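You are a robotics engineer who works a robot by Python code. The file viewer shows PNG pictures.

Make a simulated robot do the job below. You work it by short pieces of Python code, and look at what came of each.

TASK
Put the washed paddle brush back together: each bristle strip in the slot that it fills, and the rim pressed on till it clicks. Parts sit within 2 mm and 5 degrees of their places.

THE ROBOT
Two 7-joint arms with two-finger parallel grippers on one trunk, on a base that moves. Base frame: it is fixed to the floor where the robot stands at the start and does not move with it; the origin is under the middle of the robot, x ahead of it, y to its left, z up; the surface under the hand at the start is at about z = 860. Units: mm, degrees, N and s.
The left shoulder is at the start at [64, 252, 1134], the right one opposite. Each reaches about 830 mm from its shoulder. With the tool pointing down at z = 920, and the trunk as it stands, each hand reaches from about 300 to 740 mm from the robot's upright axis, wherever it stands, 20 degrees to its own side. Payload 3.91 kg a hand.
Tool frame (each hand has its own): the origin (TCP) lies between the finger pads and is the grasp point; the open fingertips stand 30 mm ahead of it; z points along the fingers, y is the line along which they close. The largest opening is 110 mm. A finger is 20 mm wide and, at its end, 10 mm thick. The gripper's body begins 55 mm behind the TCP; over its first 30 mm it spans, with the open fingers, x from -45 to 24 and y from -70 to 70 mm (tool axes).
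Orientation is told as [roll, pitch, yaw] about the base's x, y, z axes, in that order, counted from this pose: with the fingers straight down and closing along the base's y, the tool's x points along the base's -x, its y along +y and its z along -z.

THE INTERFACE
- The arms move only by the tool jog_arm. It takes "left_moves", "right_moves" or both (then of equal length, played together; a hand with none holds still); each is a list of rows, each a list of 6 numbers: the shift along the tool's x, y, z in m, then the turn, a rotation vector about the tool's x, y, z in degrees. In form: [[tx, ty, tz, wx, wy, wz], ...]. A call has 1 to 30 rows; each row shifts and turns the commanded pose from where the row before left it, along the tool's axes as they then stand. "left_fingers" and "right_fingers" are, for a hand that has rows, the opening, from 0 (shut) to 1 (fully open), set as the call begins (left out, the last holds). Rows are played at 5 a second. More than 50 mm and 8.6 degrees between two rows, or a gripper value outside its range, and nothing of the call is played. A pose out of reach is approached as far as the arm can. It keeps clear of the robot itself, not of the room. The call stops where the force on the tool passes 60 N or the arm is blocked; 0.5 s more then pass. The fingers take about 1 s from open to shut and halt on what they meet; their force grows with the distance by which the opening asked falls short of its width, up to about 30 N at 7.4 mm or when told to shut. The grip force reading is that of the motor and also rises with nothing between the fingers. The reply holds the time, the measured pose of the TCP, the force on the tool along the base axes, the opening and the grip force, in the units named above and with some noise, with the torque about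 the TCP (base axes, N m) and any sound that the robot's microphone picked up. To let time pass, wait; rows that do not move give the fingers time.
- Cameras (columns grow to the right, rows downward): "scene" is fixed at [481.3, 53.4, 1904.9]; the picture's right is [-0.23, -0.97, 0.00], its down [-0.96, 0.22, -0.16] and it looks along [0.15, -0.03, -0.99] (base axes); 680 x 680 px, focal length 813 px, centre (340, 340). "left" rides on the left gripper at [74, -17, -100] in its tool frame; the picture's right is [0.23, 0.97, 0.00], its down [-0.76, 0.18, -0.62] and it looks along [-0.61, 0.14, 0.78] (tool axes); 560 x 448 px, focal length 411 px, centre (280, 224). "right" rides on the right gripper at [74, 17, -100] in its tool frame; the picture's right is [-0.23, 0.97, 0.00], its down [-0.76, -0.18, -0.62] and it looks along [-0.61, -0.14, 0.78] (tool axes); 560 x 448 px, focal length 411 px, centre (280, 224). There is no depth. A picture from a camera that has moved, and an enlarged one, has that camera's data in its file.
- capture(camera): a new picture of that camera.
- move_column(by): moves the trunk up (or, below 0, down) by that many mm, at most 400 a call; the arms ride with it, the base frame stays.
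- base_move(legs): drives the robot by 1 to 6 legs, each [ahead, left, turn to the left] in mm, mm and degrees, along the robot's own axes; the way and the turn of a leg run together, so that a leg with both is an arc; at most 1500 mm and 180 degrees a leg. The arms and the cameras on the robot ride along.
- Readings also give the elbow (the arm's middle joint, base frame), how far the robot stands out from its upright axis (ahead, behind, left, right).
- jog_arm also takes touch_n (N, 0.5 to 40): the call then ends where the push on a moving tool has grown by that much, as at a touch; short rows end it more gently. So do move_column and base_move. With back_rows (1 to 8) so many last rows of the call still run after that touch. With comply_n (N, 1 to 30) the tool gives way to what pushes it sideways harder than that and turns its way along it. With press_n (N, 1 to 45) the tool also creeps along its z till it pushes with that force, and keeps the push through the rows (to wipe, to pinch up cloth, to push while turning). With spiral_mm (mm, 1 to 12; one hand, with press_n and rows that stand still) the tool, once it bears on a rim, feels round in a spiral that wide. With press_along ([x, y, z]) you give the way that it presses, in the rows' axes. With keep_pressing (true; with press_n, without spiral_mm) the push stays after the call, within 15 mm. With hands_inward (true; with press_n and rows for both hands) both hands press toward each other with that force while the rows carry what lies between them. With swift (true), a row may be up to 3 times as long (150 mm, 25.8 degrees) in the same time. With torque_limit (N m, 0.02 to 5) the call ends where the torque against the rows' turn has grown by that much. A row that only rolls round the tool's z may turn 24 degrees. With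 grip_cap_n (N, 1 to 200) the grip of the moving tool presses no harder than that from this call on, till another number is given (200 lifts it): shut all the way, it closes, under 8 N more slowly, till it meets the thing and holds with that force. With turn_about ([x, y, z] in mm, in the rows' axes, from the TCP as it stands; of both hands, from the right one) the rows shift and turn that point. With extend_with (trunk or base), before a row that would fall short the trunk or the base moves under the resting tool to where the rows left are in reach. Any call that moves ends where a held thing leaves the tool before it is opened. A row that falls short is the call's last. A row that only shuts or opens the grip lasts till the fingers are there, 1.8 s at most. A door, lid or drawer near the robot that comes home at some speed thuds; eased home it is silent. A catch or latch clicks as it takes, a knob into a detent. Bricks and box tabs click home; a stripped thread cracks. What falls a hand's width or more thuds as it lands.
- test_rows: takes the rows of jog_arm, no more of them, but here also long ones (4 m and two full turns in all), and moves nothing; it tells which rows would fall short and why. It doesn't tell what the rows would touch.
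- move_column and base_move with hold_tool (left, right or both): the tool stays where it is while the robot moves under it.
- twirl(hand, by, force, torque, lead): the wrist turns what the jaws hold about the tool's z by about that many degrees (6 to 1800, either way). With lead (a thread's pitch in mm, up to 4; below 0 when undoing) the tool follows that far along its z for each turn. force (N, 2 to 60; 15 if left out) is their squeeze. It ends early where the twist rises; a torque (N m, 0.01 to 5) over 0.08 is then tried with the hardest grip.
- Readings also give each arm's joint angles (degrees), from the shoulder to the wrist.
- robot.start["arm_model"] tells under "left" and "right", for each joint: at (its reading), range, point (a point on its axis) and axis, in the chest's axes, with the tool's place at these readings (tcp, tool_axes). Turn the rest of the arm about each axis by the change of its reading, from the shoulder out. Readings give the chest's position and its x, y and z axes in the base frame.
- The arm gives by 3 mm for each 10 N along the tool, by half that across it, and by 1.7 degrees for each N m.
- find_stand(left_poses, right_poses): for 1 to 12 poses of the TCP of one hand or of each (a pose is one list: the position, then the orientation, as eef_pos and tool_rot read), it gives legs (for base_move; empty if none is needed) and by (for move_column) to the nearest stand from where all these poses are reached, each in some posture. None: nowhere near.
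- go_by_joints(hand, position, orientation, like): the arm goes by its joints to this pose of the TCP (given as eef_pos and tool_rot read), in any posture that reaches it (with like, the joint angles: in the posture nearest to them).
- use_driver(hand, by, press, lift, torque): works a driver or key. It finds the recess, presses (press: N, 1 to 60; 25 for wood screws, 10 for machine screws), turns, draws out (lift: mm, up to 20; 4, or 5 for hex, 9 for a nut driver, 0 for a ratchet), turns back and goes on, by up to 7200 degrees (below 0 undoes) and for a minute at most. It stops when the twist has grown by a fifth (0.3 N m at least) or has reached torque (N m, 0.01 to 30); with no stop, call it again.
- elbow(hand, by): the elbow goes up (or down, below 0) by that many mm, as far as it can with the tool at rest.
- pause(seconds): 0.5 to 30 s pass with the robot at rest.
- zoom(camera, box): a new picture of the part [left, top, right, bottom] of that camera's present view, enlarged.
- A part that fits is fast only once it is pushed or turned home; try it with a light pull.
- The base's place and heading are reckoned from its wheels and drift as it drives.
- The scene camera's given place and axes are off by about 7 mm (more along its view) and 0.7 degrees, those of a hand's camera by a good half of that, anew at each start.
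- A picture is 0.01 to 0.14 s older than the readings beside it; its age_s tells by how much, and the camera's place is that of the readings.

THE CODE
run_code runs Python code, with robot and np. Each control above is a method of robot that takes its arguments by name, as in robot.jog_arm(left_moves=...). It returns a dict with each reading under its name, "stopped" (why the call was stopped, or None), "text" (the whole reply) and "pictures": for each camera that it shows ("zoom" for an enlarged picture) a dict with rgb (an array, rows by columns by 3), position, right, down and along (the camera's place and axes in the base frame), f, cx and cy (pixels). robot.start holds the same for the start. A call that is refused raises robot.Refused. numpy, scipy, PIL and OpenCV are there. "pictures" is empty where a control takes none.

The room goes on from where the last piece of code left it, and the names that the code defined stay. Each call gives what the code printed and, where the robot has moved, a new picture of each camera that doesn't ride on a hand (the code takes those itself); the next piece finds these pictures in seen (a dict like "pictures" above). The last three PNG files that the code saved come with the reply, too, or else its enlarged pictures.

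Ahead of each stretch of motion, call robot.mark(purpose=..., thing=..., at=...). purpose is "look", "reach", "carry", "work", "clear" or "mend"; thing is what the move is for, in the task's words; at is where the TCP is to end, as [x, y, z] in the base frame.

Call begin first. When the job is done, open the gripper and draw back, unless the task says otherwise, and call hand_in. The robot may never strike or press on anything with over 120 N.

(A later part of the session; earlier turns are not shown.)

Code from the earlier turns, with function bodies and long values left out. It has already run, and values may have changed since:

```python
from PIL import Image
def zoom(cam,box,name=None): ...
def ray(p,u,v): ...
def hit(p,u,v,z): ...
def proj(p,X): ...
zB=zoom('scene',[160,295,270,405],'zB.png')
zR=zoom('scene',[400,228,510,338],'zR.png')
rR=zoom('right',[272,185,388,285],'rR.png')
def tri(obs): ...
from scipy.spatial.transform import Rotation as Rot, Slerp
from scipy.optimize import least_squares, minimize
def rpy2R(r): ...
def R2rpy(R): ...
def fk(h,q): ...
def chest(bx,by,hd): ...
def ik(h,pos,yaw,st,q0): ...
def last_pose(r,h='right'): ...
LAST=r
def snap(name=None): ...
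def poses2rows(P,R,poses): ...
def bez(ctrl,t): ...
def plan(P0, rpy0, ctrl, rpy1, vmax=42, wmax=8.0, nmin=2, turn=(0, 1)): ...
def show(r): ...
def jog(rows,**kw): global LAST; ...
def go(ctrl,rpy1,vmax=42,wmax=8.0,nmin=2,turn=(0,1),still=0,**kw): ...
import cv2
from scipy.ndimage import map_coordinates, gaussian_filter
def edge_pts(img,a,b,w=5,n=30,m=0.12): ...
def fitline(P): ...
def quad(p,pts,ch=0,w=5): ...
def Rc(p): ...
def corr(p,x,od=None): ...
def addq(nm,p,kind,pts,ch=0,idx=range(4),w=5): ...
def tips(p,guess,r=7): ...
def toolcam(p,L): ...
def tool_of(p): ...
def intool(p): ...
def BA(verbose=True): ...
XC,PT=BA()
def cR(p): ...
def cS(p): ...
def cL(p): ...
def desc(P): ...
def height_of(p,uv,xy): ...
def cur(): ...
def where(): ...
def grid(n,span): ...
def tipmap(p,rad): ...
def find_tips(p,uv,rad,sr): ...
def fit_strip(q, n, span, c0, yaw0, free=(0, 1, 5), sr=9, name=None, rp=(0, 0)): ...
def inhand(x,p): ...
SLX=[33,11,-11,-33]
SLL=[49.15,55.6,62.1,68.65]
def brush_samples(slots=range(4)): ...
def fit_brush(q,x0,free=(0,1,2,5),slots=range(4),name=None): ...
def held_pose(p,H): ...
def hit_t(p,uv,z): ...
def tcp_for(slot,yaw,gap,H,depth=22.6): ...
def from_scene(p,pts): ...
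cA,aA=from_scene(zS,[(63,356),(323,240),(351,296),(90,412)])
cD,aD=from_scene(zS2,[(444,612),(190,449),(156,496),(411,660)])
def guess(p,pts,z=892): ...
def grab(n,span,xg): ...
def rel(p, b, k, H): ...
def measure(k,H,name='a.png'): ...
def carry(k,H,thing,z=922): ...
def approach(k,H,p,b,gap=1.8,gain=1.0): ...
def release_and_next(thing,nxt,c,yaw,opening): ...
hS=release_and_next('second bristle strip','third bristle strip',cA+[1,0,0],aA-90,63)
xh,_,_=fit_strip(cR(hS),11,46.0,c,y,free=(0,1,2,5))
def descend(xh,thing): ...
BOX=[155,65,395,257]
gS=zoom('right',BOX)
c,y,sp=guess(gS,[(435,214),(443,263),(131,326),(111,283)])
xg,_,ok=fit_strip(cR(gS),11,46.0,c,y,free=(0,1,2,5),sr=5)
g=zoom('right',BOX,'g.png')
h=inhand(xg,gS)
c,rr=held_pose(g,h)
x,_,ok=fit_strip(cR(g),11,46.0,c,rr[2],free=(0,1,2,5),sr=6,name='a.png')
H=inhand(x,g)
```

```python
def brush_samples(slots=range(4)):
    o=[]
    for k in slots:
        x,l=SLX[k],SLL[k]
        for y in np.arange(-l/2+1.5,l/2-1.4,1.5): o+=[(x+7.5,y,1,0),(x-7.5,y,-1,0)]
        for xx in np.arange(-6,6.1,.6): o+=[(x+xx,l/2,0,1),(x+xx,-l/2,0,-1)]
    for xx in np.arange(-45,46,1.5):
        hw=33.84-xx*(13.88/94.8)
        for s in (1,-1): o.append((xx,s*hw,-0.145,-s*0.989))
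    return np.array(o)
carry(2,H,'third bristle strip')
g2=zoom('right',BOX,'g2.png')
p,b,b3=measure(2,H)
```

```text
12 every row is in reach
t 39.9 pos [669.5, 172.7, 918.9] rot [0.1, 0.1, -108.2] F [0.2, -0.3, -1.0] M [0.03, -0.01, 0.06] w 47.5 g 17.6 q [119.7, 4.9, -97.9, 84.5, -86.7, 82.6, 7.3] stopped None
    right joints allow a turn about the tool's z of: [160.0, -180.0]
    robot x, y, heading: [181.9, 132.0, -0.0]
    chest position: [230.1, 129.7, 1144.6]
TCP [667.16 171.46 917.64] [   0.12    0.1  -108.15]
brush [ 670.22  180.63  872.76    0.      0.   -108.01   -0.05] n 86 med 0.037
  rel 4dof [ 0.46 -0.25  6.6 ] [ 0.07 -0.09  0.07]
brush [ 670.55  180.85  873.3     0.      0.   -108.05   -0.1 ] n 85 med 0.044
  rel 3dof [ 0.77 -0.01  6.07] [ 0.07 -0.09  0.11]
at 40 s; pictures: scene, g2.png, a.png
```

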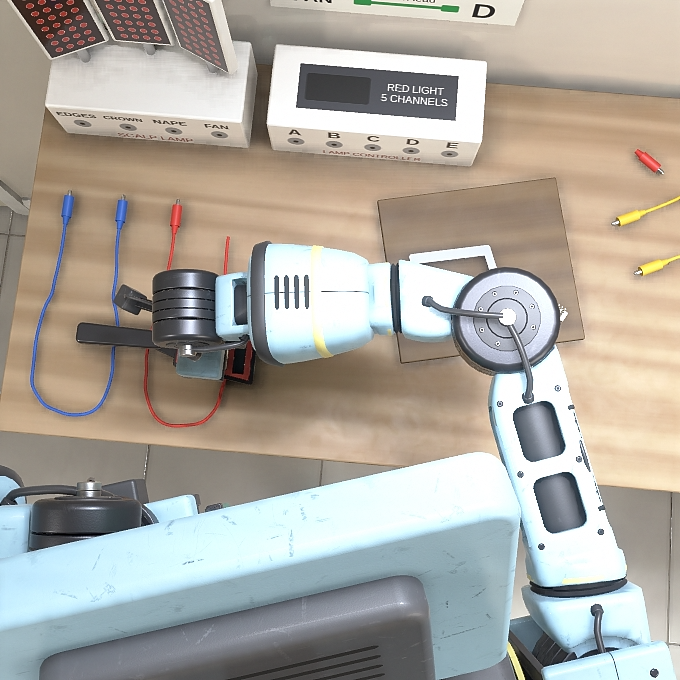

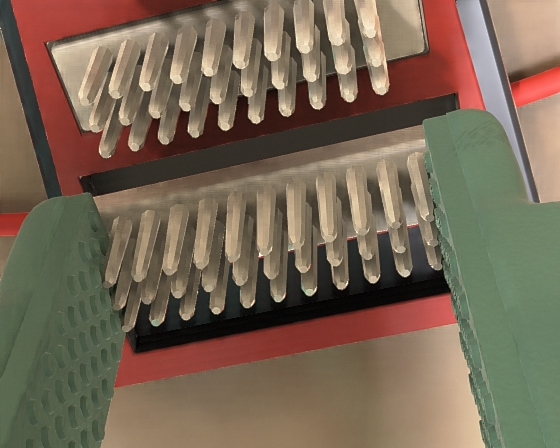

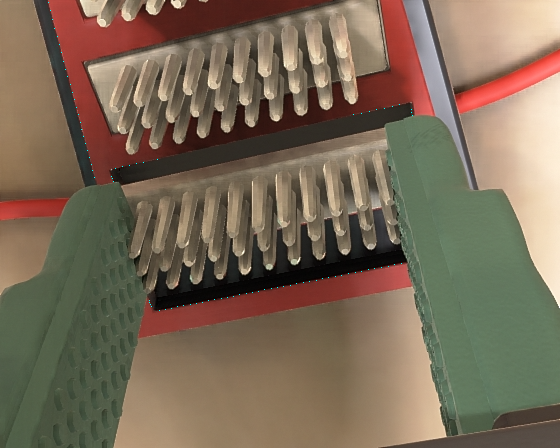

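```python
def insert(k,H,p,b):
    d,w=rel(p,b,k,H); tot=d[2]+4.0+2.0
    rows=[[0.8*d[0]/1000,0.8*d[1]/1000,0.0004,0,0,0.6*w[2]],[0.2*d[0]/1000,0.2*d[1]/1000,0.0008,0,0,0]]
    n=int(np.ceil((tot-1.2)/1.15)); rows+=[[0,0,(tot-1.2)/n/1000,0,0,0]]*n
    jog(rows,touch_n=3); where()
approach(2,H,p,b,gap=2.0,gain=0.7)
p,b,b3=measure(2,H)
d,w=rel(p,b,2,H)
if np.abs(d[:2]).max()<1.6 and d[2]>0.8:
    insert(2,H,p,b); p,b,b3=measure(2,H,None)
g2=zoom('right',BOX,'g2.png'); l9=zoom('left',[150,135,230,199],'l9.png')
```

```text
t 41.0 pos [668.7, 171.6, 915.1] rot [0.1, 0.1, -108.2] F [-1.2, -0.2, 0.1] M [-0.03, -0.01, -0.03] w 47.5 g 18.0 q [119.4, 4.9, -98.1, 84.4, -86.9, 82.4, 7.3] stopped None
    right joints allow a turn about the tool's z of: [160.0, -180.0]
    robot x, y, heading: [181.9, 132.0, -0.0]
    chest position: [230.0, 129.8, 1144.6]
TCP [669.95 171.2  914.82] [   0.1     0.12 -108.14]
brush [ 672.76  180.77  872.68    0.      0.   -107.89   -0.05] n 78 med 0.047
  rel 4dof [ 0.75 -0.57  3.87] [ 0.06 -0.11 -0.04]
brush [ 673.14  181.05  873.3     0.      0.   -107.94   -0.09] n 79 med 0.048
  rel 3dof [ 1.14 -0.3   3.25] [ 0.06 -0.11  0.  ]
t 43.6 pos [669.4, 172.6, 907.4] rot [0.1, 0.1, -108.2] F [-0.5, 0.3, 0.2] M [-0.02, 0.02, -0.02] w 47.5 g 17.5 q [118.7, 4.6, -98.5, 83.9, -87.5, 81.8, 7.2] stopped stopped in row 10 (right hand): the force on the tool changed by as much as was asked; the commanded pose now lies on the row's line, as far along as the tool got
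    right joints allow a turn about the tool's z of: [160.0, -180.0]
    robot x, y, heading: [181.9, 132.0, -0.0]
    chest position: [230.0, 129.8, 1144.6]
    stopped in row 10 (right hand): the force on the tool changed by as much as was asked; the commanded pose now lies on the row's line, as far along as the tool got
TCP [669.11 171.94 907.1 ] [   0.11    0.05 -108.08]
brush [ 672.17  180.53  873.99    0.      0.   -107.85   -0.12] n 90 med 0.040
  rel 4dof [-0.06 -0.04 -5.16] [ 0.07 -0.05 -0.02]
brush [ 671.7   180.17  873.3     0.      0.   -107.82   -0.09] n 93 med 0.046
  rel 3dof [-0.55 -0.36 -4.47] [ 0.07 -0.05 -0.05]
at 44 s; pictures: scene, a.png, g2.png, l9.png
```

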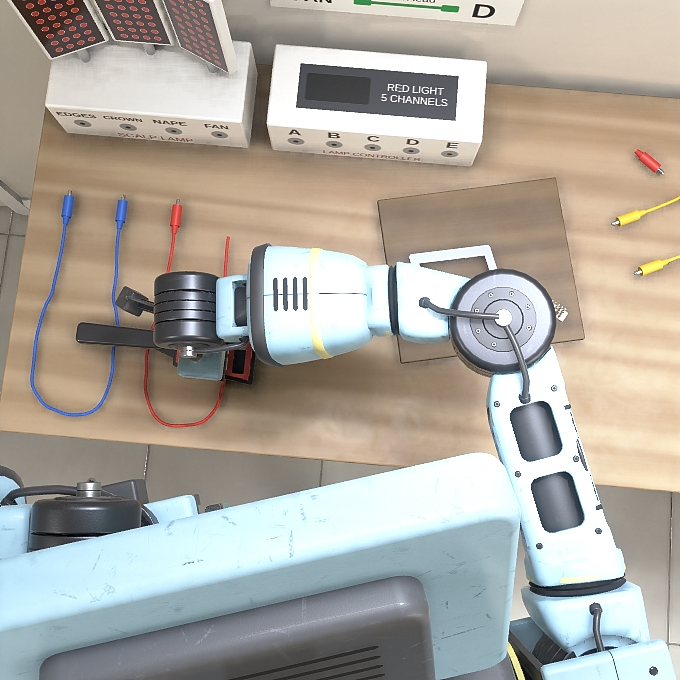

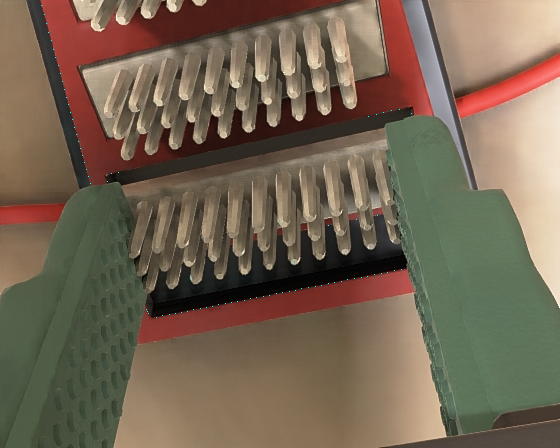

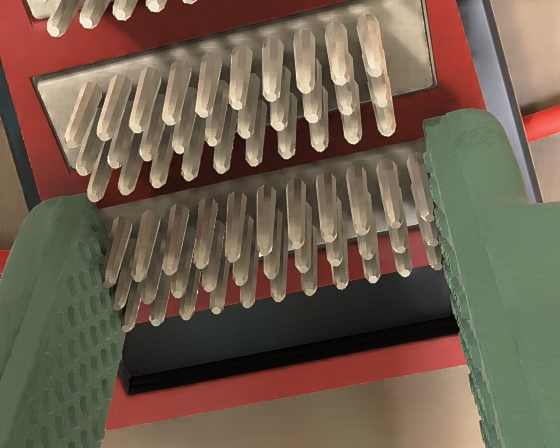

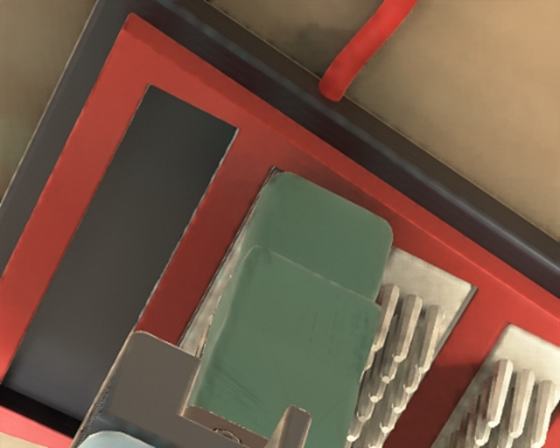

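```python
hS=release_and_next('third bristle strip','longest bristle strip',cD,aD-90,67)
l9=zoom('left',[122,130,262,242],'l9.png')
```

```text
t 44.1 pos [669.4, 172.6, 907.4] rot [0.1, 0.1, -108.2] F [-0.2, -0.2, 0.1] M [-0.01, -0.01, 0.0] w 66.5 g 0.1 q [118.7, 4.6, -98.5, 83.9, -87.5, 81.8, 7.2] stopped None
    right_mean force: [-0.52, 0.27, 0.02]
    right joints allow a turn about the tool's z of: [160.0, -180.0]
    robot x, y, heading: [181.9, 132.0, -0.0]
    chest position: [230.0, 129.8, 1144.6]
14 every row is in reach
t 47.4 pos [634.5, -240.9, 937.2] rot [0.0, 0.2, -46.6] F [-0.7, 0.7, -0.8] M [0.01, -0.02, 0.01] w 66.5 g 0.1 q [120.1, 70.4, -95.0, 112.8, -89.6, 87.7, -91.0] stopped None
    right joints allow a turn about the tool's z of: [260.0, -80.0]
    robot x, y, heading: [181.9, 132.0, -0.0]
    chest position: [230.0, 129.8, 1144.8]
TCP [ 633.44 -241.54  938.57] [  0.     0.34 -46.63]
at 47 s; pictures: scene, k1.png, hS.png, l9.png
```

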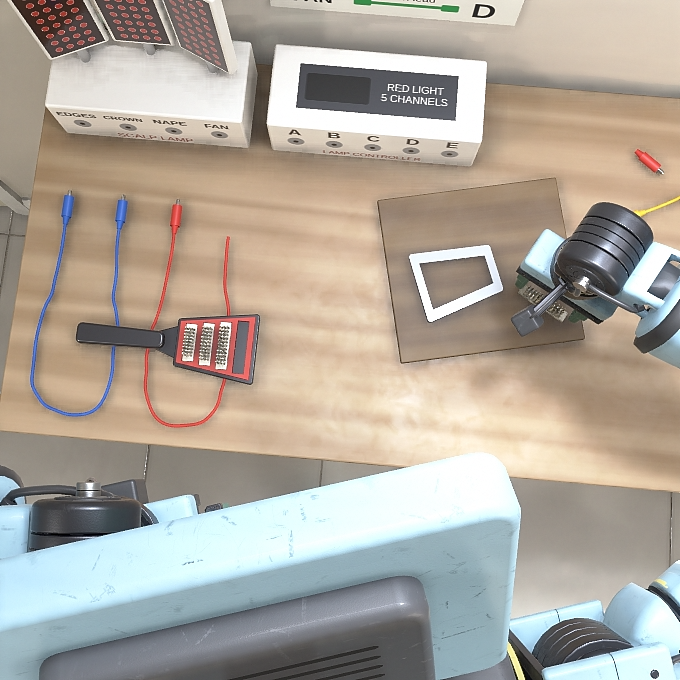

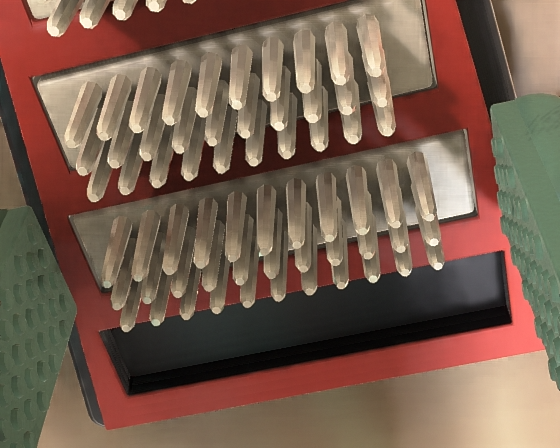

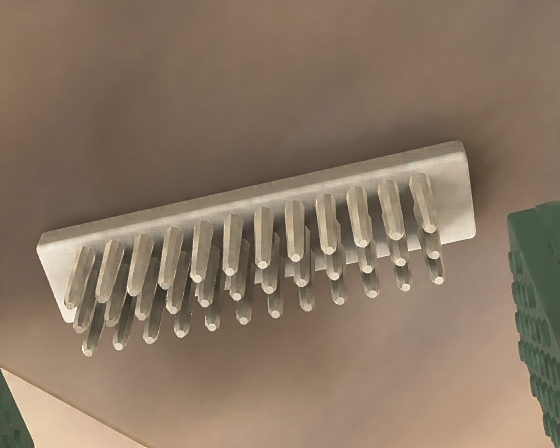

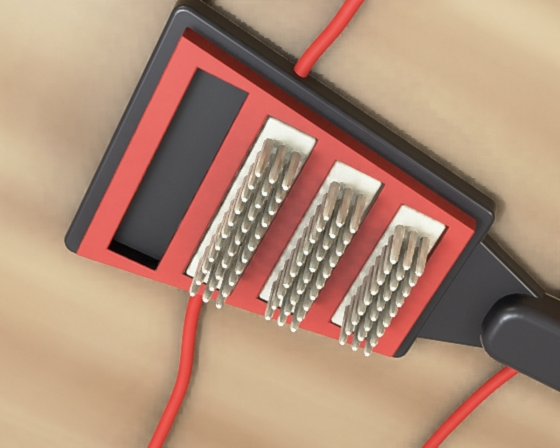

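```python
c,y,sp=guess(hS,[(430,228),(438,281),(87,353),(70,305)])
fit_strip(cR(hS),12,sp,c,y,free=(0,1,5,6),sr=6)
xh,_,_=fit_strip(cR(hS),12,52.5,c,y,free=(0,1,2,5),sr=6)
x_=xh.copy(); x_[2]+=1.8
descend(x_,'longest bristle strip')
BOX=[145,60,405,268]
gS=zoom('right',BOX,'g.png')
def search_strip(q,n,span,c0,yaw):
    sc=q['f']/((np.array(c0)-q['position'])@q['along']); m=gaussian_filter(np.clip(tipmap(q,.55*sc),0,30),1.2); best=(-1,None); G=grid(n,span)@rpy2R([0,0,yaw]).T
    for dz in (-1,0,1):
        for dx in np.arange(-3.4,3.5,.2):
            for dy in np.arange(-3.4,3.5,.2):
                c=np.array(c0)+[dx,dy,dz]; uv=proj(q,c+G); s=map_coordinates(m,[uv[:,1]-.5,uv[:,0]-.5],order=1).sum()
                if s>best[0]: best=(s,c)
    return best[1]
c=search_strip(cR(gS),12,52.5,xh[:3],xh[5])
xg,_,ok=fit_strip(cR(gS),12,52.5,c,xh[5],free=(0,1,2,5),sr=5,name='a.png'); print(inhand(xg,gS)[0])
```

```text
strip [ 633.79 -243.12  892.      0.      0.    -46.92   53.21] n 35 rms px 1.38
strip [ 633.35 -242.25  893.9     0.      0.    -46.98   52.5 ] n 34 rms px 1.16
t 49.2 pos [630.5, -239.7, 909.4] rot [-0.3, -0.6, -47.2] F [0.9, 0.1, -0.2] M [0.0, 0.01, -0.01] w 66.5 g 0.1 q [117.1, 70.4, -96.2, 113.6, -93.0, 84.6, -89.5] stopped None
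    right joints allow a turn about the tool's z of: [260.0, -80.0]
    robot x, y, heading: [181.9, 132.0, -0.0]
    chest position: [230.0, 129.7, 1144.8]
TCP [ 631.07 -240.13  909.8 ] [ -0.17  -0.5  -47.1 ]
strip [ 634.05 -241.29  891.93    0.      0.    -46.73   52.5 ] n 32 rms px 0.61
[-2.72  1.44 17.89]
at 49 s; pictures: scene, g.png, a.png
```

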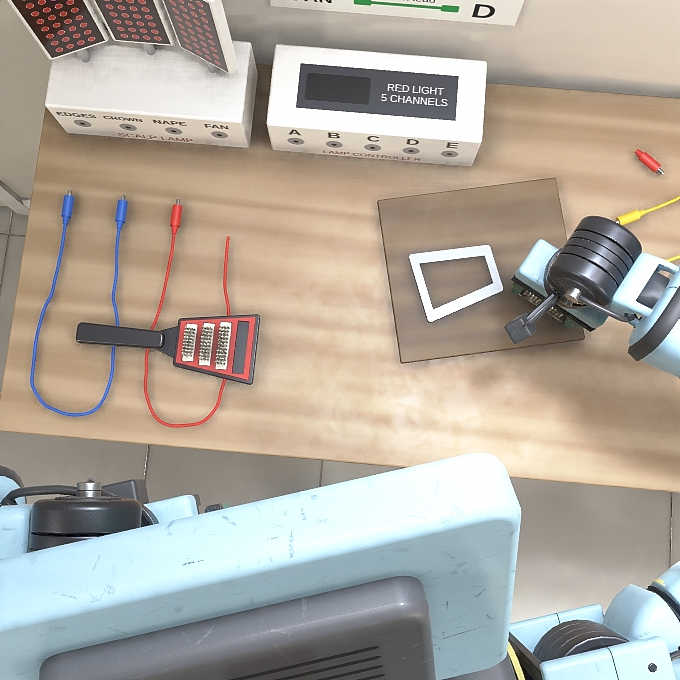

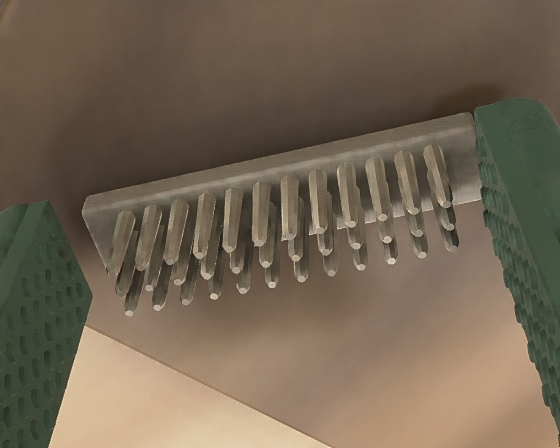

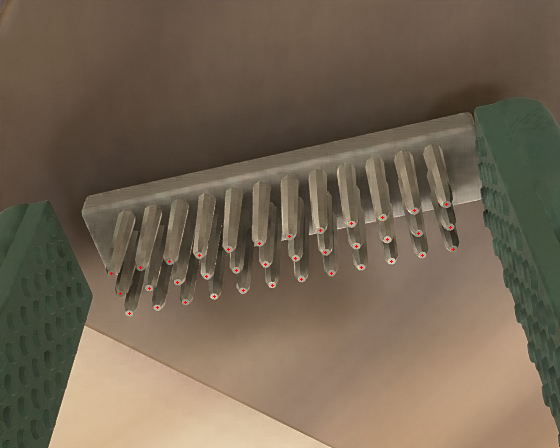

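```python
jog([[0.]*6],right_fingers=0,grip_cap_n=20)
g=zoom('right',BOX)
h=inhand(xg,gS); h[0][1]=0.45; c,rr=held_pose(g,h)
x,_,ok=fit_strip(cR(g),12,52.5,c,rr[2],free=(0,1,2,5),sr=5,name='g.png'); H=inhand(x,g); print('in hand',H[0],Rot.from_matrix(H[1]).as_rotvec(degrees=True))
assert abs(LAST['right_width']-54.2)<1.5 and ok.sum()>18
B0=[671.5,180.3,873.3,0,0,-107.9]
carry(3,H,'longest bristle strip')
B0=[671.7,181,873.2,0,0,-107.9]
g2=zoom('right',BOX,'g2.png')
p,b,b3=measure(3,H)
```

```text
t 50.1 pos [630.5, -239.8, 909.3] rot [-0.3, -0.6, -47.2] F [-0.7, -0.5, 0.3] M [0.0, -0.02, 0.01] w 54.5 g 16.7 q [117.0, 70.4, -96.2, 113.6, -93.0, 84.6, -89.5] stopped None
    right_mean force: [-0.47, 0.08, 0.11]
    right joints allow a turn about the tool's z of: [260.0, -80.0]
    robot x, y, heading: [181.9, 132.0, -0.0]
    chest position: [230.0, 129.8, 1144.8]
strip [ 633.28 -242.4   891.29    0.      0.    -46.81   52.5 ] n 33 rms px 1.62
in hand [-2.93  0.19 18.44] [-0.17  0.5  -0.29]
13 every row is in reach
t 53.2 pos [661.3, 152.1, 925.6] rot [-0.1, -0.7, -108.4] F [0.4, -0.2, 0.2] M [-0.02, 0.04, 0.02] w 54.5 g 16.9 q [119.3, 8.4, -96.6, 89.0, -87.3, 84.4, 8.6] stopped None
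    right joints allow a turn about the tool's z of: [160.0, -180.0]
    robot x, y, heading: [181.9, 132.0, -0.0]
    chest position: [228.9, 130.4, 1145.6]
TCP [660.53 153.25 925.25] [   0.1    -0.52 -108.3 ]
brush [ 671.97  182.8   873.92    0.      0.   -108.04   -0.06] n 61 med 0.011
  rel 4dof [ 1.91  1.54 10.32] [0.27 0.03 0.04]
brush [ 671.63  182.59  873.2     0.      0.   -108.02   -0.06] n 61 med 0.039
  rel 3dof [ 1.6   1.29 11.04] [0.27 0.03 0.01]
at 53 s; pictures: scene, g.png, g2.png, a.png
```

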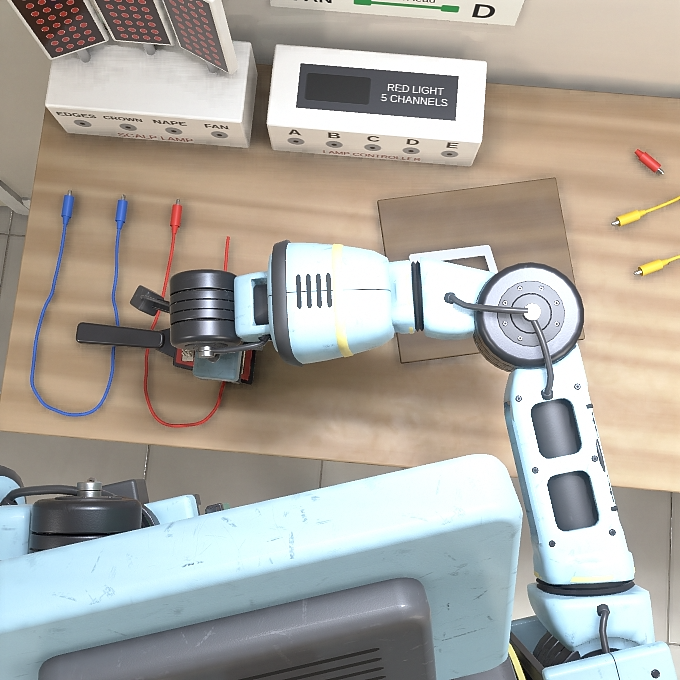

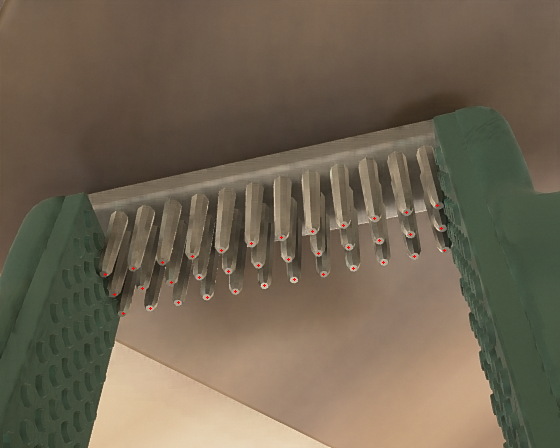

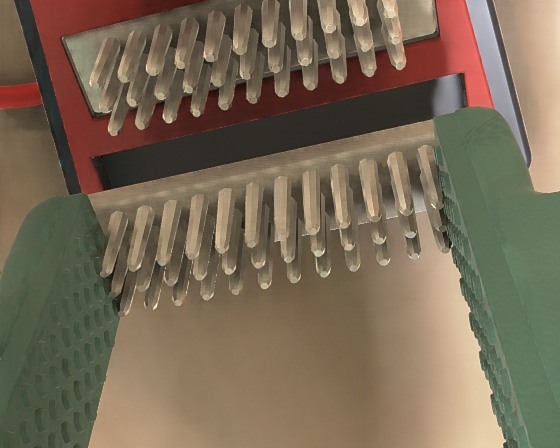

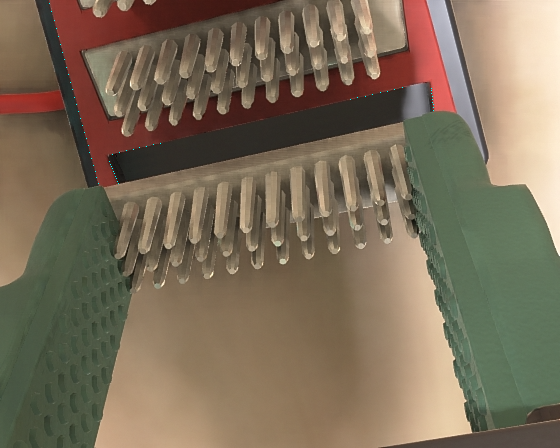

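```python
H=(np.array([-2.72,0.43,17.95]),H[1])
E=edge_pts(g2['rgb'][...,0].astype(float),(92,193),(432,119),w=4,n=30,m=.03)
X=np.array([hit_t(g2,e,H[0][2]+22.55) for e in E]); print(np.polyfit(X[:,1],X[:,0],1)*[57.3,1], H[0]+H[1]@[6.85,0,22.6])
approach(3,H,p,b,gap=2.0,gain=0.85)
p,b,b3=measure(3,H)
g2=zoom('right',BOX,'g2.png'); l9=zoom('left',[135,125,215,189],'l9.png')
```

```text
[0.05 4.52] [ 4.33  0.46 40.49]
t 54.5 pos [662.9, 153.2, 918.1] rot [-0.1, -0.7, -108.4] F [0.3, 0.5, -0.7] M [-0.03, -0.01, -0.01] w 54.5 g 17.7 q [118.5, 8.2, -97.1, 88.3, -88.0, 83.8, 8.1] stopped None
    right joints allow a turn about the tool's z of: [160.0, -180.0]
    robot x, y, heading: [181.9, 132.0, -0.0]
    chest position: [228.8, 130.5, 1145.6]
TCP [663.33 152.71 915.58] [   0.04   -0.61 -108.26]
Traceback (most recent call last):
  File "code40", line 6, in <module>
    p,b,b3=measure(3,H)
           ~~~~~~~^^^^^
  File "code29", line 13, in measure
    b=fit_brush(cR(p),B0,slots=sl,name=name); print('  rel 4dof',*rel(p,b,k,H))
  File "code23", line 29, in fit_brush
    s=least_squares(f,x[free],loss='cauchy',f_scale=.1*rng); x[free]=s.x
  File "code23", line 26, in f
    d=q['along']+np.outer((pts[:,0]-q['cx'])/q['f'],q['right'])+np.outer((pts[:,1]-q['cy'])/q['f'],q['down'])
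                           ~~~^^^^^
IndexError: too many indices for array: array is 1-dimensional, but 2 were indexed
at 54 s; pictures: scene, 193_zoom.png
```

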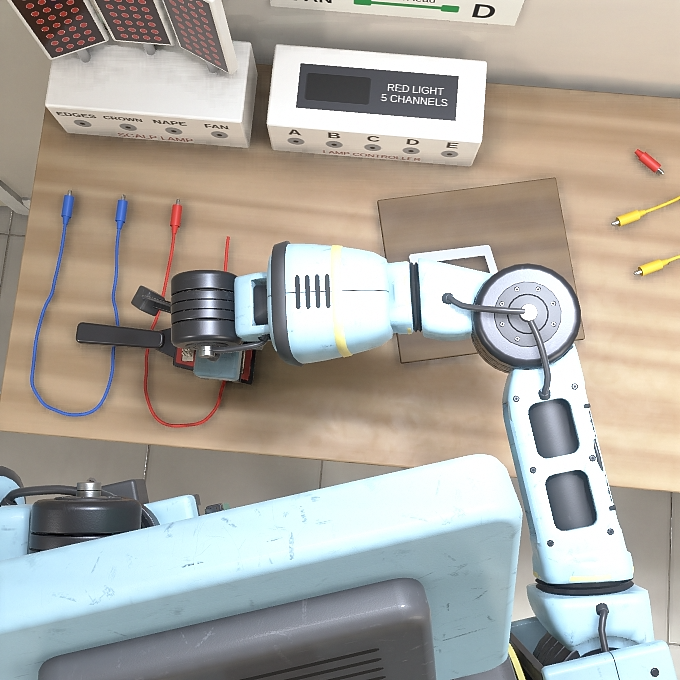

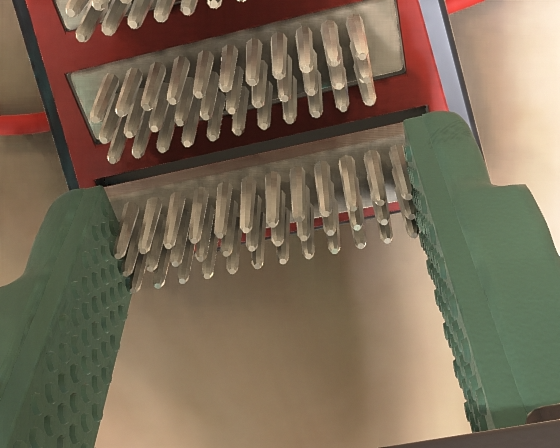

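```python
ea=zoom('right',[150,110,250,190],'ea.png'); eb=zoom('right',[305,70,405,150],'eb.png'); l9=zoom('left',[135,125,215,189],'l9.png')
```

```text
at 54 s; pictures: ea.png, eb.png, l9.png
```

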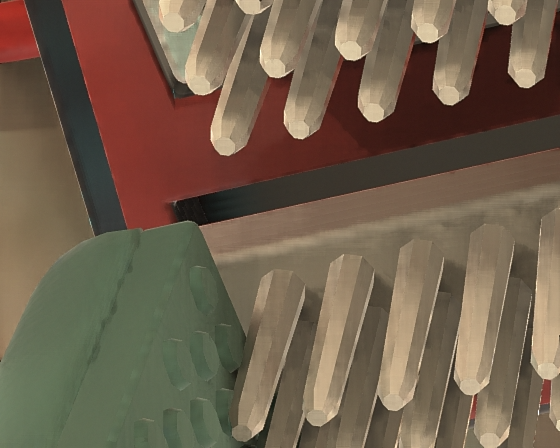

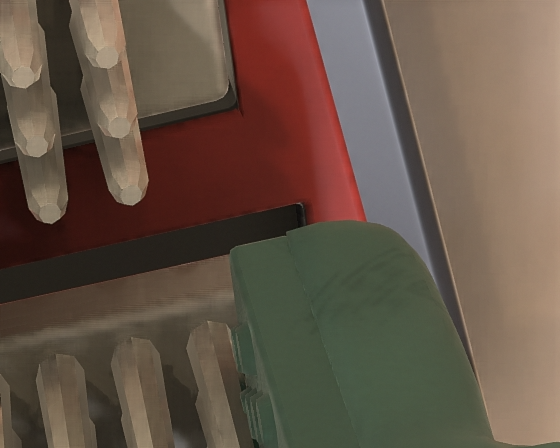

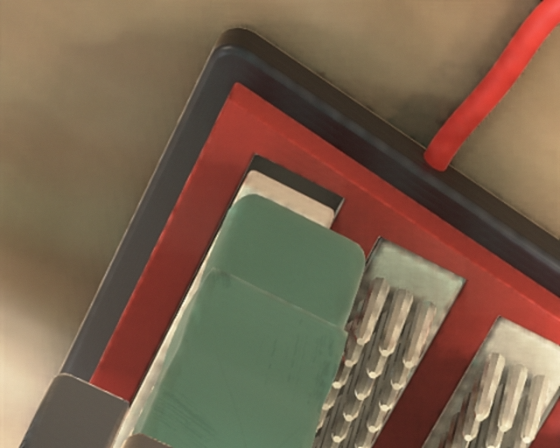

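```python
Pt,Rt=tool_of(ea)
best=min(np.arange(868,876,.05),key=lambda z:abs(np.linalg.norm(hit(cR(ea),172,201,z)-hit(cR(eb),303,202,z))-68.55))
a_,b_=hit(cR(ea),172,201,best),hit(cR(eb),303,202,best); yw=np.degrees(np.arctan2(*(b_-a_)[[1,0]]))-90
b=np.r_[(a_+b_)/2+rpy2R([0,0,yw])@[25.5,0,0],0,0,yw]; print(b); d,w=rel(ea,b,3,H); print(d,w)
if np.abs(d[:2]).max()<1.2:
    insert(3,H,ea,b)
g2=zoom('right',BOX,'g2.png'); l9=zoom('left',[135,125,215,189],'l9.png')
```

```text
[ 672.56  181.41  871.4     0.      0.   -108.07]
[ 0.26 -0.51  3.66] [0.21 0.11 0.1 ]
t 57.1 pos [663.5, 152.4, 909.3] rot [-0.1, -0.7, -108.4] F [-0.3, -0.1, 0.5] M [0.01, 0.03, 0.0] w 54.5 g 17.3 q [117.8, 8.3, -97.6, 88.3, -88.7, 83.2, 8.0] stopped stopped in row 10 (right hand): the force on the tool changed by as much as was asked; the commanded pose now lies on the row's line, as far along as the tool got
    right joints allow a turn about the tool's z of: [160.0, -180.0]
    robot x, y, heading: [181.9, 132.0, -0.0]
    chest position: [228.8, 130.5, 1145.6]
    stopped in row 10 (right hand): the force on the tool changed by as much as was asked; the commanded pose now lies on the row's line, as far along as the tool got
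TCP [663.21 152.55 908.27] [   0.02   -0.59 -108.24]
at 57 s; pictures: scene, g2.png, l9.png
```

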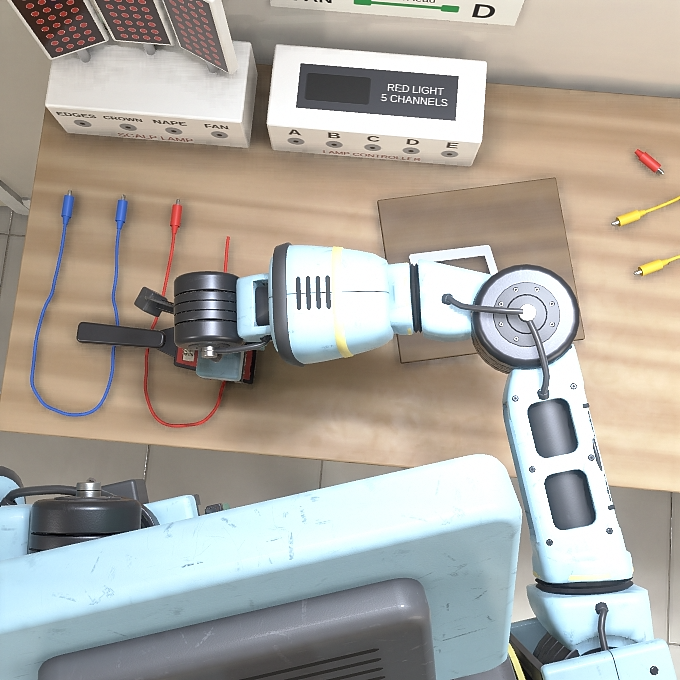

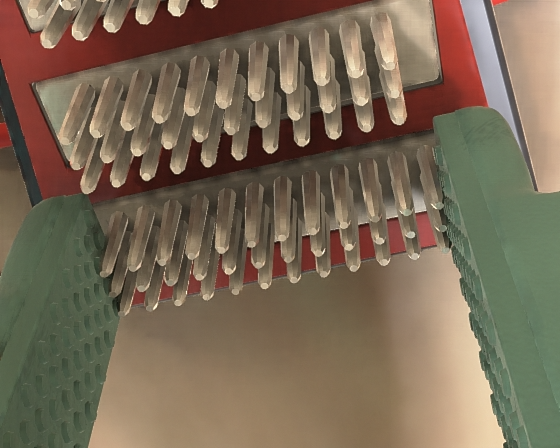

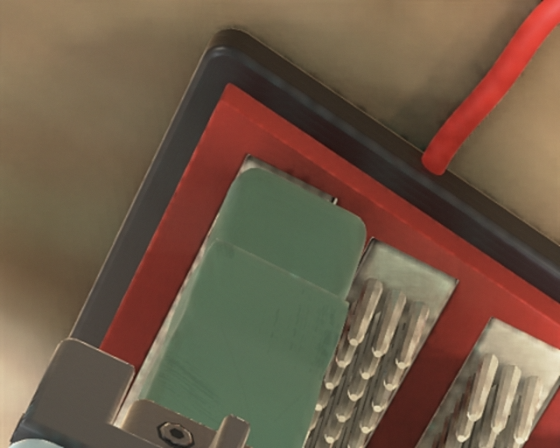

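```python
Qo=quad(zR,[(53,164),(553,102),(643,385),(179,586)],2,w=6); Po=np.array([hit(cS(zR),*q,879.3) for q in Qo]); print('rim outer',desc(Po)); print(Po)
Pi=np.array([PT[f'rim{i}'] for i in range(4)]); print('rim inner',desc(Pi))
ax=(Po[1]+Po[2]-Po[0]-Po[3])/2; print(np.linalg.norm(ax),np.degrees(np.arctan2(ax[1],ax[0])))
Qb=quad(zB,[(114,143),(620,116),(571,556),(79,436)],0,w=5); Pb=np.array([hit(cS(zB),*q,866) for q in Qb]); print('body',desc(Pb))
Rr=rpy2R([0,0,np.degrees(np.arctan2(ax[1],ax[0]))+180]); print((Po-Po.mean(0))@Rr,(Pi-Po.mean(0))@Rr)
print((Pb-[671.82,181.24,873.6])@rpy2R([0,0,-108]))
a=zoom('left',[215,165,295,229],'a.png')
Image.fromarray(cv2.resize(rR['rgb'][60:200,330:500],None,fx=4,fy=4,interpolation=cv2.INTER_CUBIC)).save('b.png')
st=(181.9,132,0)
for nm,pos,yaws in (('R',[687,-141,902],(-87,-177.5,-267.5)),('B',[672,181,900],(-108,-18,72))):
    q=np.array(LAST['right_joint angles'])
    for y in yaws:
        q,e,el=ik('right',pos,y,st,q); print('  ',nm,y,q.round(0),round(e,1),el.round(0))
```

```text
rim outer (array([ 687.44, -141.18,  879.3 ]), [105.82, 62.38, 105.84, 93.19], [-95.5, -177.0, 101.2, 2.9])
[[ 731.37  -86.52  879.3 ]
 [ 721.19 -191.86  879.3 ]
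 [ 658.89 -195.07  879.3 ]
 [ 638.3   -91.26  879.3 ]]
rim inner (array([ 687.51, -141.23,  879.28]), [85.55, 38.25, 85.58, 63.1], [-95.5, -177.1, 101.2, 2.9])
104.70407995983678 -87.15132939047649
body (array([671.79, 181.17, 866.  ]), [105.53, 93.09, 105.5, 62.46], [-99.6, 162.0, 63.7, -17.9])
[[-52.4  -46.59   0.  ]
 [ 52.3  -31.19   0.  ]
 [ 52.41  31.19   0.  ]
 [-52.3   46.59   0.  ]] [[-42.28 -31.63   0.12]
 [ 42.36 -19.19   0.01]
 [ 42.41  19.06  -0.05]
 [-42.26  31.48   0.01]]
[[ 52.15  31.16   7.6 ]
 [-52.24  46.59   7.6 ]
 [-52.31 -46.5    7.6 ]
 [ 52.09 -31.29   7.6 ]]
   R -87 [115.  52. -95. 104. -93.  84. -41.] 0.0 [ 475. -363. 1125.]
   R -177.5 [115.  52. -95. 104. -93.  84.  49.] 0.0 [ 475. -363. 1125.]
   R -267.5 [115.  52. -94. 104. -93.  84. 139.] 0.0 [ 475. -363. 1123.]
   B -108 [118.   3. -99.  82. -88.  81.   6.] 0.0 [ 580. -110. 1135.]
   B -18 [118.   3. -99.  82. -88.  81. -84.] 0.0 [ 580. -110. 1135.]
   B 72 [ 117.    4.  -97.   83.  -90.   83. -172.] 5.7 [ 580. -113. 1129.]
at 57 s; pictures: a.png, b.png
```

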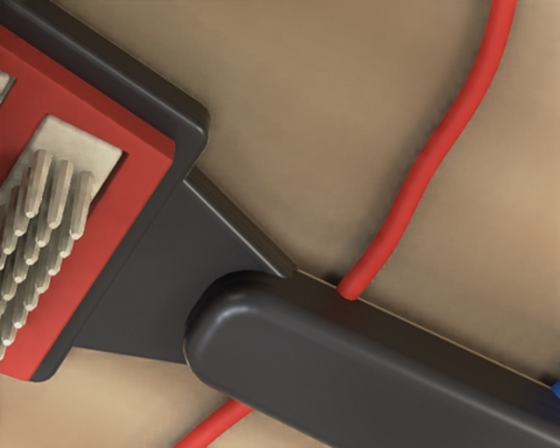

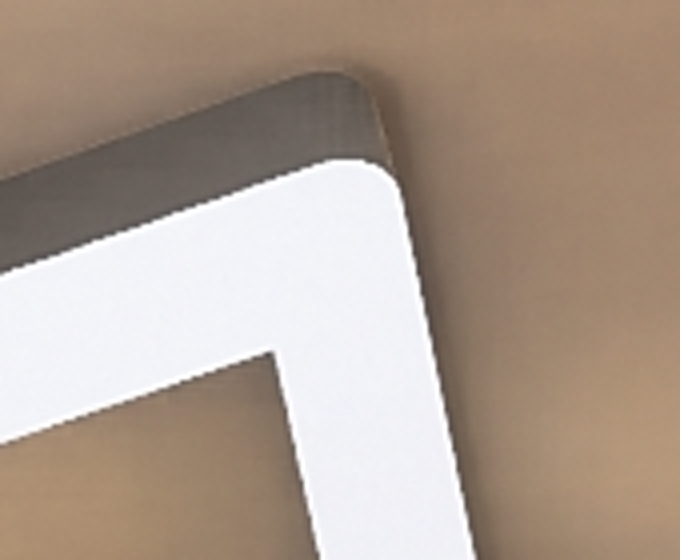

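```python
P,r=cur(); robot.mark(purpose='clear',thing='longest bristle strip',at=[float(v) for v in P])
jog([[0.]*6],right_fingers=96/110)
k4=zoom('right',[110,0,450,272],'k1.png')
RY=-267.15; RC=np.array([687.47,-141.2,879.3])
tgt=RC+rpy2R([0,0,RY])@[7,0,0]; tgt[2]=928
robot.mark(purpose='reach',thing='rim',at=[float(v) for v in tgt])
P,r=cur(); rows=plan(P,r,[[P[0],P[1],975],[P[0],P[1],985],[tgt[0],tgt[1],995],tgt],[0,0,RY],turn=(.07,.99),wmax=8.4); t=robot.test_rows(right_moves=rows)['text']; print(len(rows),t); assert t.startswith('every')
jog(rows); where()
hR=snap('hR.png'); sB=zoom('scene',[160,295,270,405],'sB.png')
```

```text
t 58.0 pos [664.0, 150.1, 910.2] rot [-0.1, -0.7, -108.4] F [0.3, 0.5, 0.3] M [0.02, -0.01, 0.0] w 96.1 g 0.0 q [117.8, 8.4, -97.6, 88.4, -88.7, 83.2, 8.1] stopped None
    right_mean force: [-0.05, 0.3, 0.25]
    right joints allow a turn about the tool's z of: [160.0, -180.0]
    robot x, y, heading: [181.9, 132.0, -0.0]
    chest position: [228.8, 130.5, 1145.6]
23 every row is in reach
t 63.0 pos [687.2, -143.5, 927.1] rot [0.1, -0.1, 92.7] F [-0.8, -0.2, 0.4] M [0.01, -0.03, 0.0] w 96.1 g 0.1 q [123.7, 51.5, -102.8, 103.9, -87.3, 81.8, 139.0] stopped None
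    right joints allow a turn about the tool's z of: [30.0, -310.0]
    robot x, y, heading: [181.9, 132.0, -0.0]
    chest position: [229.3, 130.4, 1145.0]
TCP [ 687.33 -145.02  925.61] [   0.1    -0.18 -267.17]
at 63 s; pictures: scene, k1.png, hR.png, sB.png
```

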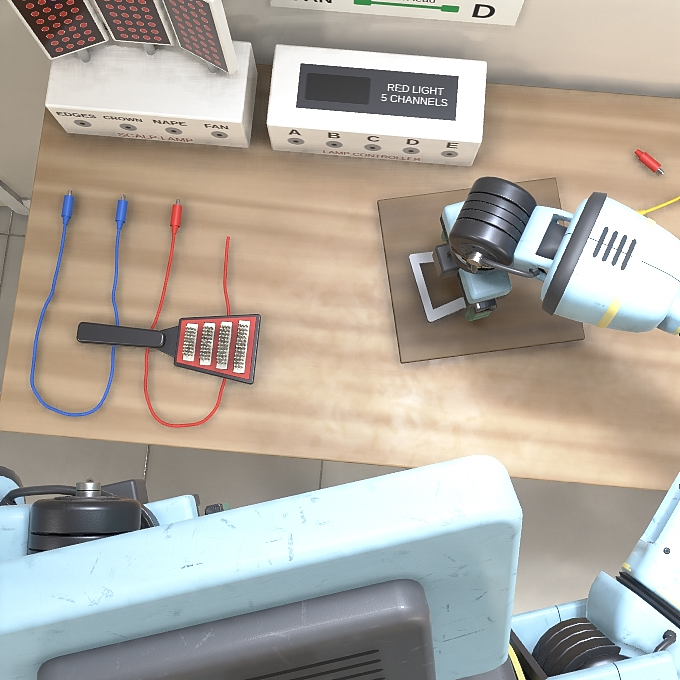

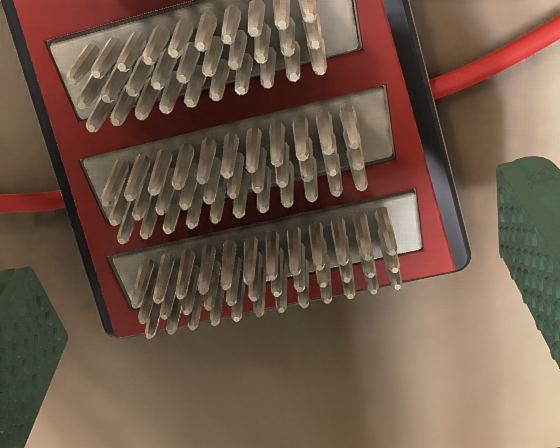

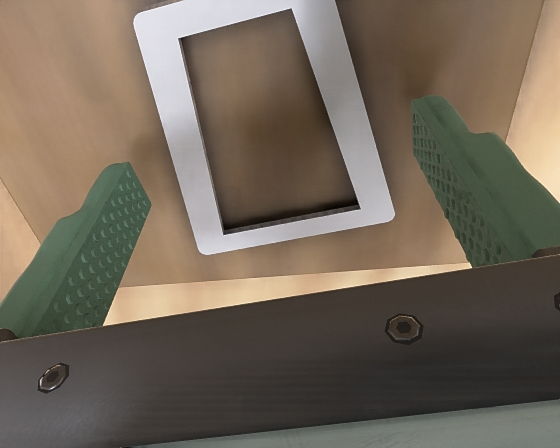

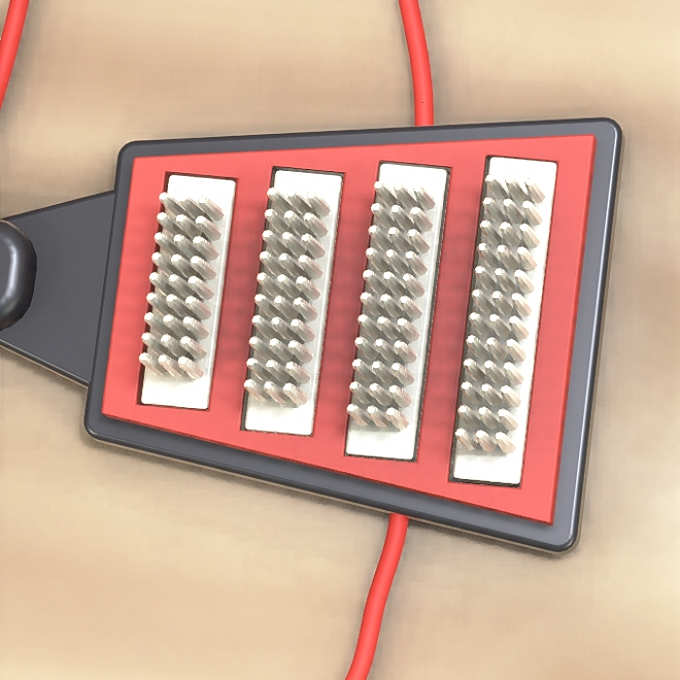

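```python
def trap_samples(L,h1,h2,sign,m,step=1.5):
    o=[]
    for y in np.arange(-h1+m,h1-m+.01,step): o.append((L,y,sign,0))
    for y in np.arange(-h2+m,h2-m+.01,step): o.append((-L,y,-sign,0))
    for xx in np.arange(-L+m,L-m+.01,step):
        hw=(h1+h2)/2-xx*(h2-h1)/2/L
        for s in (1,-1): o.append((xx,s*hw,sign*.145,sign*s*.989))
    return o
RIMS=np.array(trap_samples(42.33,19.12,31.55,1,1.5)+trap_samples(52.35,31.19,46.59,-1,6))
def fit_edges(q,x0,Sm,chan,test,free=(0,1,2,5),rngs=(3.5,2,1.3),name=None,lab=''):
    x=np.r_[np.array(x0,float)[:6],0.]; free=list(free)+[6]; rgb=q['rgb'].astype(float)
    W=lambda x,off=0: x[:3]+np.c_[Sm[:,:2]+(off+x[6])*Sm[:,2:],np.zeros(len(Sm))]@rpy2R(x[3:6]).T
    for rng in rngs:
        offs=np.arange(-rng,rng+.001,.05); UV=np.array([proj(q,W(x,o)) for o in offs])
        C=np.stack([map_coordinates(rgb[...,c],[UV[...,1]-.5,UV[...,0]-.5],order=1,cval=np.nan) for c in range(3)],-1); good=[];pts=[]
        for i in range(len(Sm)):
            if np.isnan(C[:,i]).any(): continue
            gr=np.gradient(gaussian_filter(C[:,i]@np.array(chan,float),3)); k=gr.argmax()
            if 14<=k<len(offs)-14 and test(C[k-14,i],C[k+14,i]): good.append(i);pts.append(UV[k,i])
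        good=np.array(good);pts=np.array(pts)
        if len(good)<8: print('no fit');return x
        d=q['along']+np.outer((pts[:,0]-q['cx'])/q['f'],q['right'])+np.outer((pts[:,1]-q['cy'])/q['f'],q['down'])
        def f(y):
            z=x.copy();z[free]=y;R=rpy2R(z[3:6]);ol=R.T@(q['position']-z[:3]);dl=d@R;X=ol+dl*(-ol[2]/dl[:,2:3])
            return np.r_[((X[:,:2]-Sm[good,:2])*Sm[good,2:]).sum(1)-z[6],z[6]*4]
        s=least_squares(f,x[free],loss='soft_l1' if rng>2.5 else 'cauchy',f_scale=.1*rng); x[free]=s.x
    print(lab,x,'n',len(good),'med %.3f'%np.median(np.abs(s.fun)))
    if name:
        im=q['rgb'].copy()
        for u,v in proj(q,W(x))[good]: cv2.circle(im,(int(u),int(v)),1,(0,255,0),-1)
        Image.fromarray(im).save(name)
    return x
def fit_rim(q,x0,**k): return fit_edges(q,x0,RIMS,(0,0,1),lambda a,b: b[2]>a[2]+20 and b[2]>b[0]-12 and abs(b[1]-b[0])<15 and a[1]<a[0]+10,lab='rim',**k)
xr=fit_rim(cR(hR),np.r_[RC,0,0,RY]); fit_rim(cR(hR),xr,free=range(6)); print(inhand(xr,hR)[0])
tgt=xr[:3]+rpy2R([0,0,xr[5]])@[5.5,-0.4,-22.9]
robot.mark(purpose='reach',thing='rim',at=[float(v) for v in tgt])
P,r=cur()
go([tgt+[0,0,12],tgt],[r[0],r[1],xr[5]],vmax=6,turn=(0,.6),touch_n=3); where()
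gR=snap('gR.png'); xr=fit_rim(cR(gR),xr); print(inhand(xr,gR)[0])
```

```text
rim [ 689.11 -144.01  879.38    0.      0.   -267.01   -0.04] n 353 med 0.058
rim [ 689.06 -143.94  879.46   -0.34    0.25 -267.07   -0.03] n 355 med 0.051
[-0.78 -1.91 46.22]
t 64.7 pos [689.1, -150.8, 903.3] rot [0.1, -0.1, 92.7] F [0.1, 0.5, -0.3] M [0.02, -0.02, 0.0] w 96.1 g 0.1 q [121.2, 51.9, -103.5, 102.9, -89.2, 79.7, 137.8] stopped None
    right joints allow a turn about the tool's z of: [30.0, -310.0]
    robot x, y, heading: [181.9, 132.0, -0.0]
    chest position: [229.2, 130.2, 1145.0]
TCP [ 689.05 -150.68  903.44] [   0.24   -0.17 -267.22]
rim [ 688.7  -142.25  878.84    0.      0.   -267.09   -0.02] n 382 med 0.087
[-8.36 -0.15 24.63]
at 65 s; pictures: scene, gR.png
```

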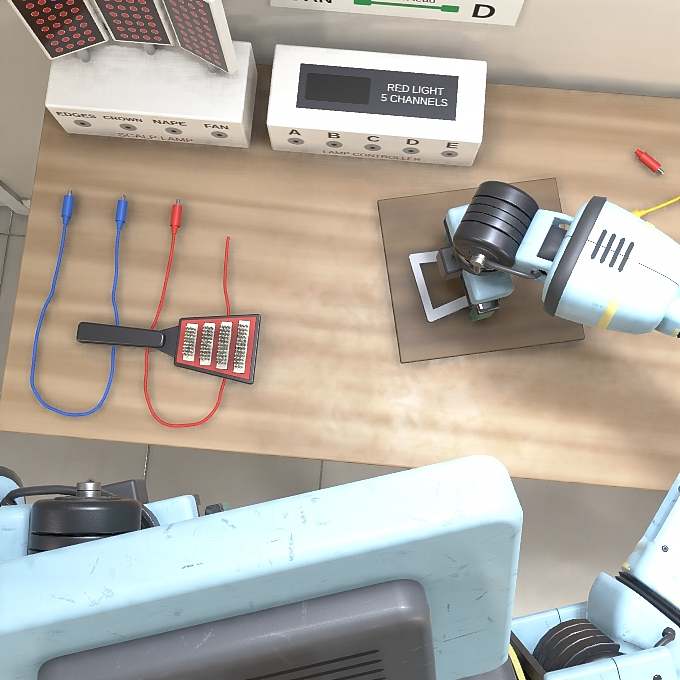

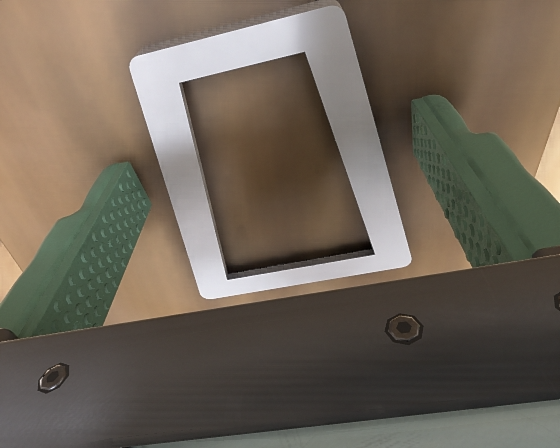

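```python
jog([[-0.001,0,0.0018,0,0,0]]+[[0.]*6]*5,right_fingers=0,grip_cap_n=25); where()
gR=snap('gR.png'); xr=fit_rim(cR(gR),xr); HR=inhand(xr,gR); print(HR[0],Rot.from_matrix(HR[1]).as_rotvec(degrees=True))
x6_=fit_rim(cR(gR),xr,free=range(6)); HR6=inhand(x6_,gR); print(HR6[0],Rot.from_matrix(HR6[1]).as_rotvec(degrees=True))
```

```text
t 65.9 pos [691.1, -148.6, 901.0] rot [0.1, -0.1, 92.8] F [-0.3, 0.3, 0.1] M [0.01, -0.02, 0.02] w 77.1 g 23.9 q [120.9, 51.5, -103.5, 102.7, -89.4, 79.5, 137.9] stopped None
    right_mean force: [0.0, 0.17, 0.1]
    right joints allow a turn about the tool's z of: [30.0, -310.0]
    robot x, y, heading: [181.9, 132.0, -0.0]
    chest position: [229.3, 130.3, 1145.0]
TCP [ 689.51 -149.35  900.86] [   0.28   -0.11 -267.08]
rim [ 688.81 -142.51  878.6     0.      0.   -267.09   -0.02] n 358 med 0.102
[-6.82  0.25 22.27] [0.28 0.11 0.01]
rim [ 688.76 -142.56  878.99   -0.14    0.52 -267.14   -0.02] n 358 med 0.049
[-6.77  0.3  21.88] [0.41 0.63 0.06]
at 66 s; pictures: scene, gR.png
```

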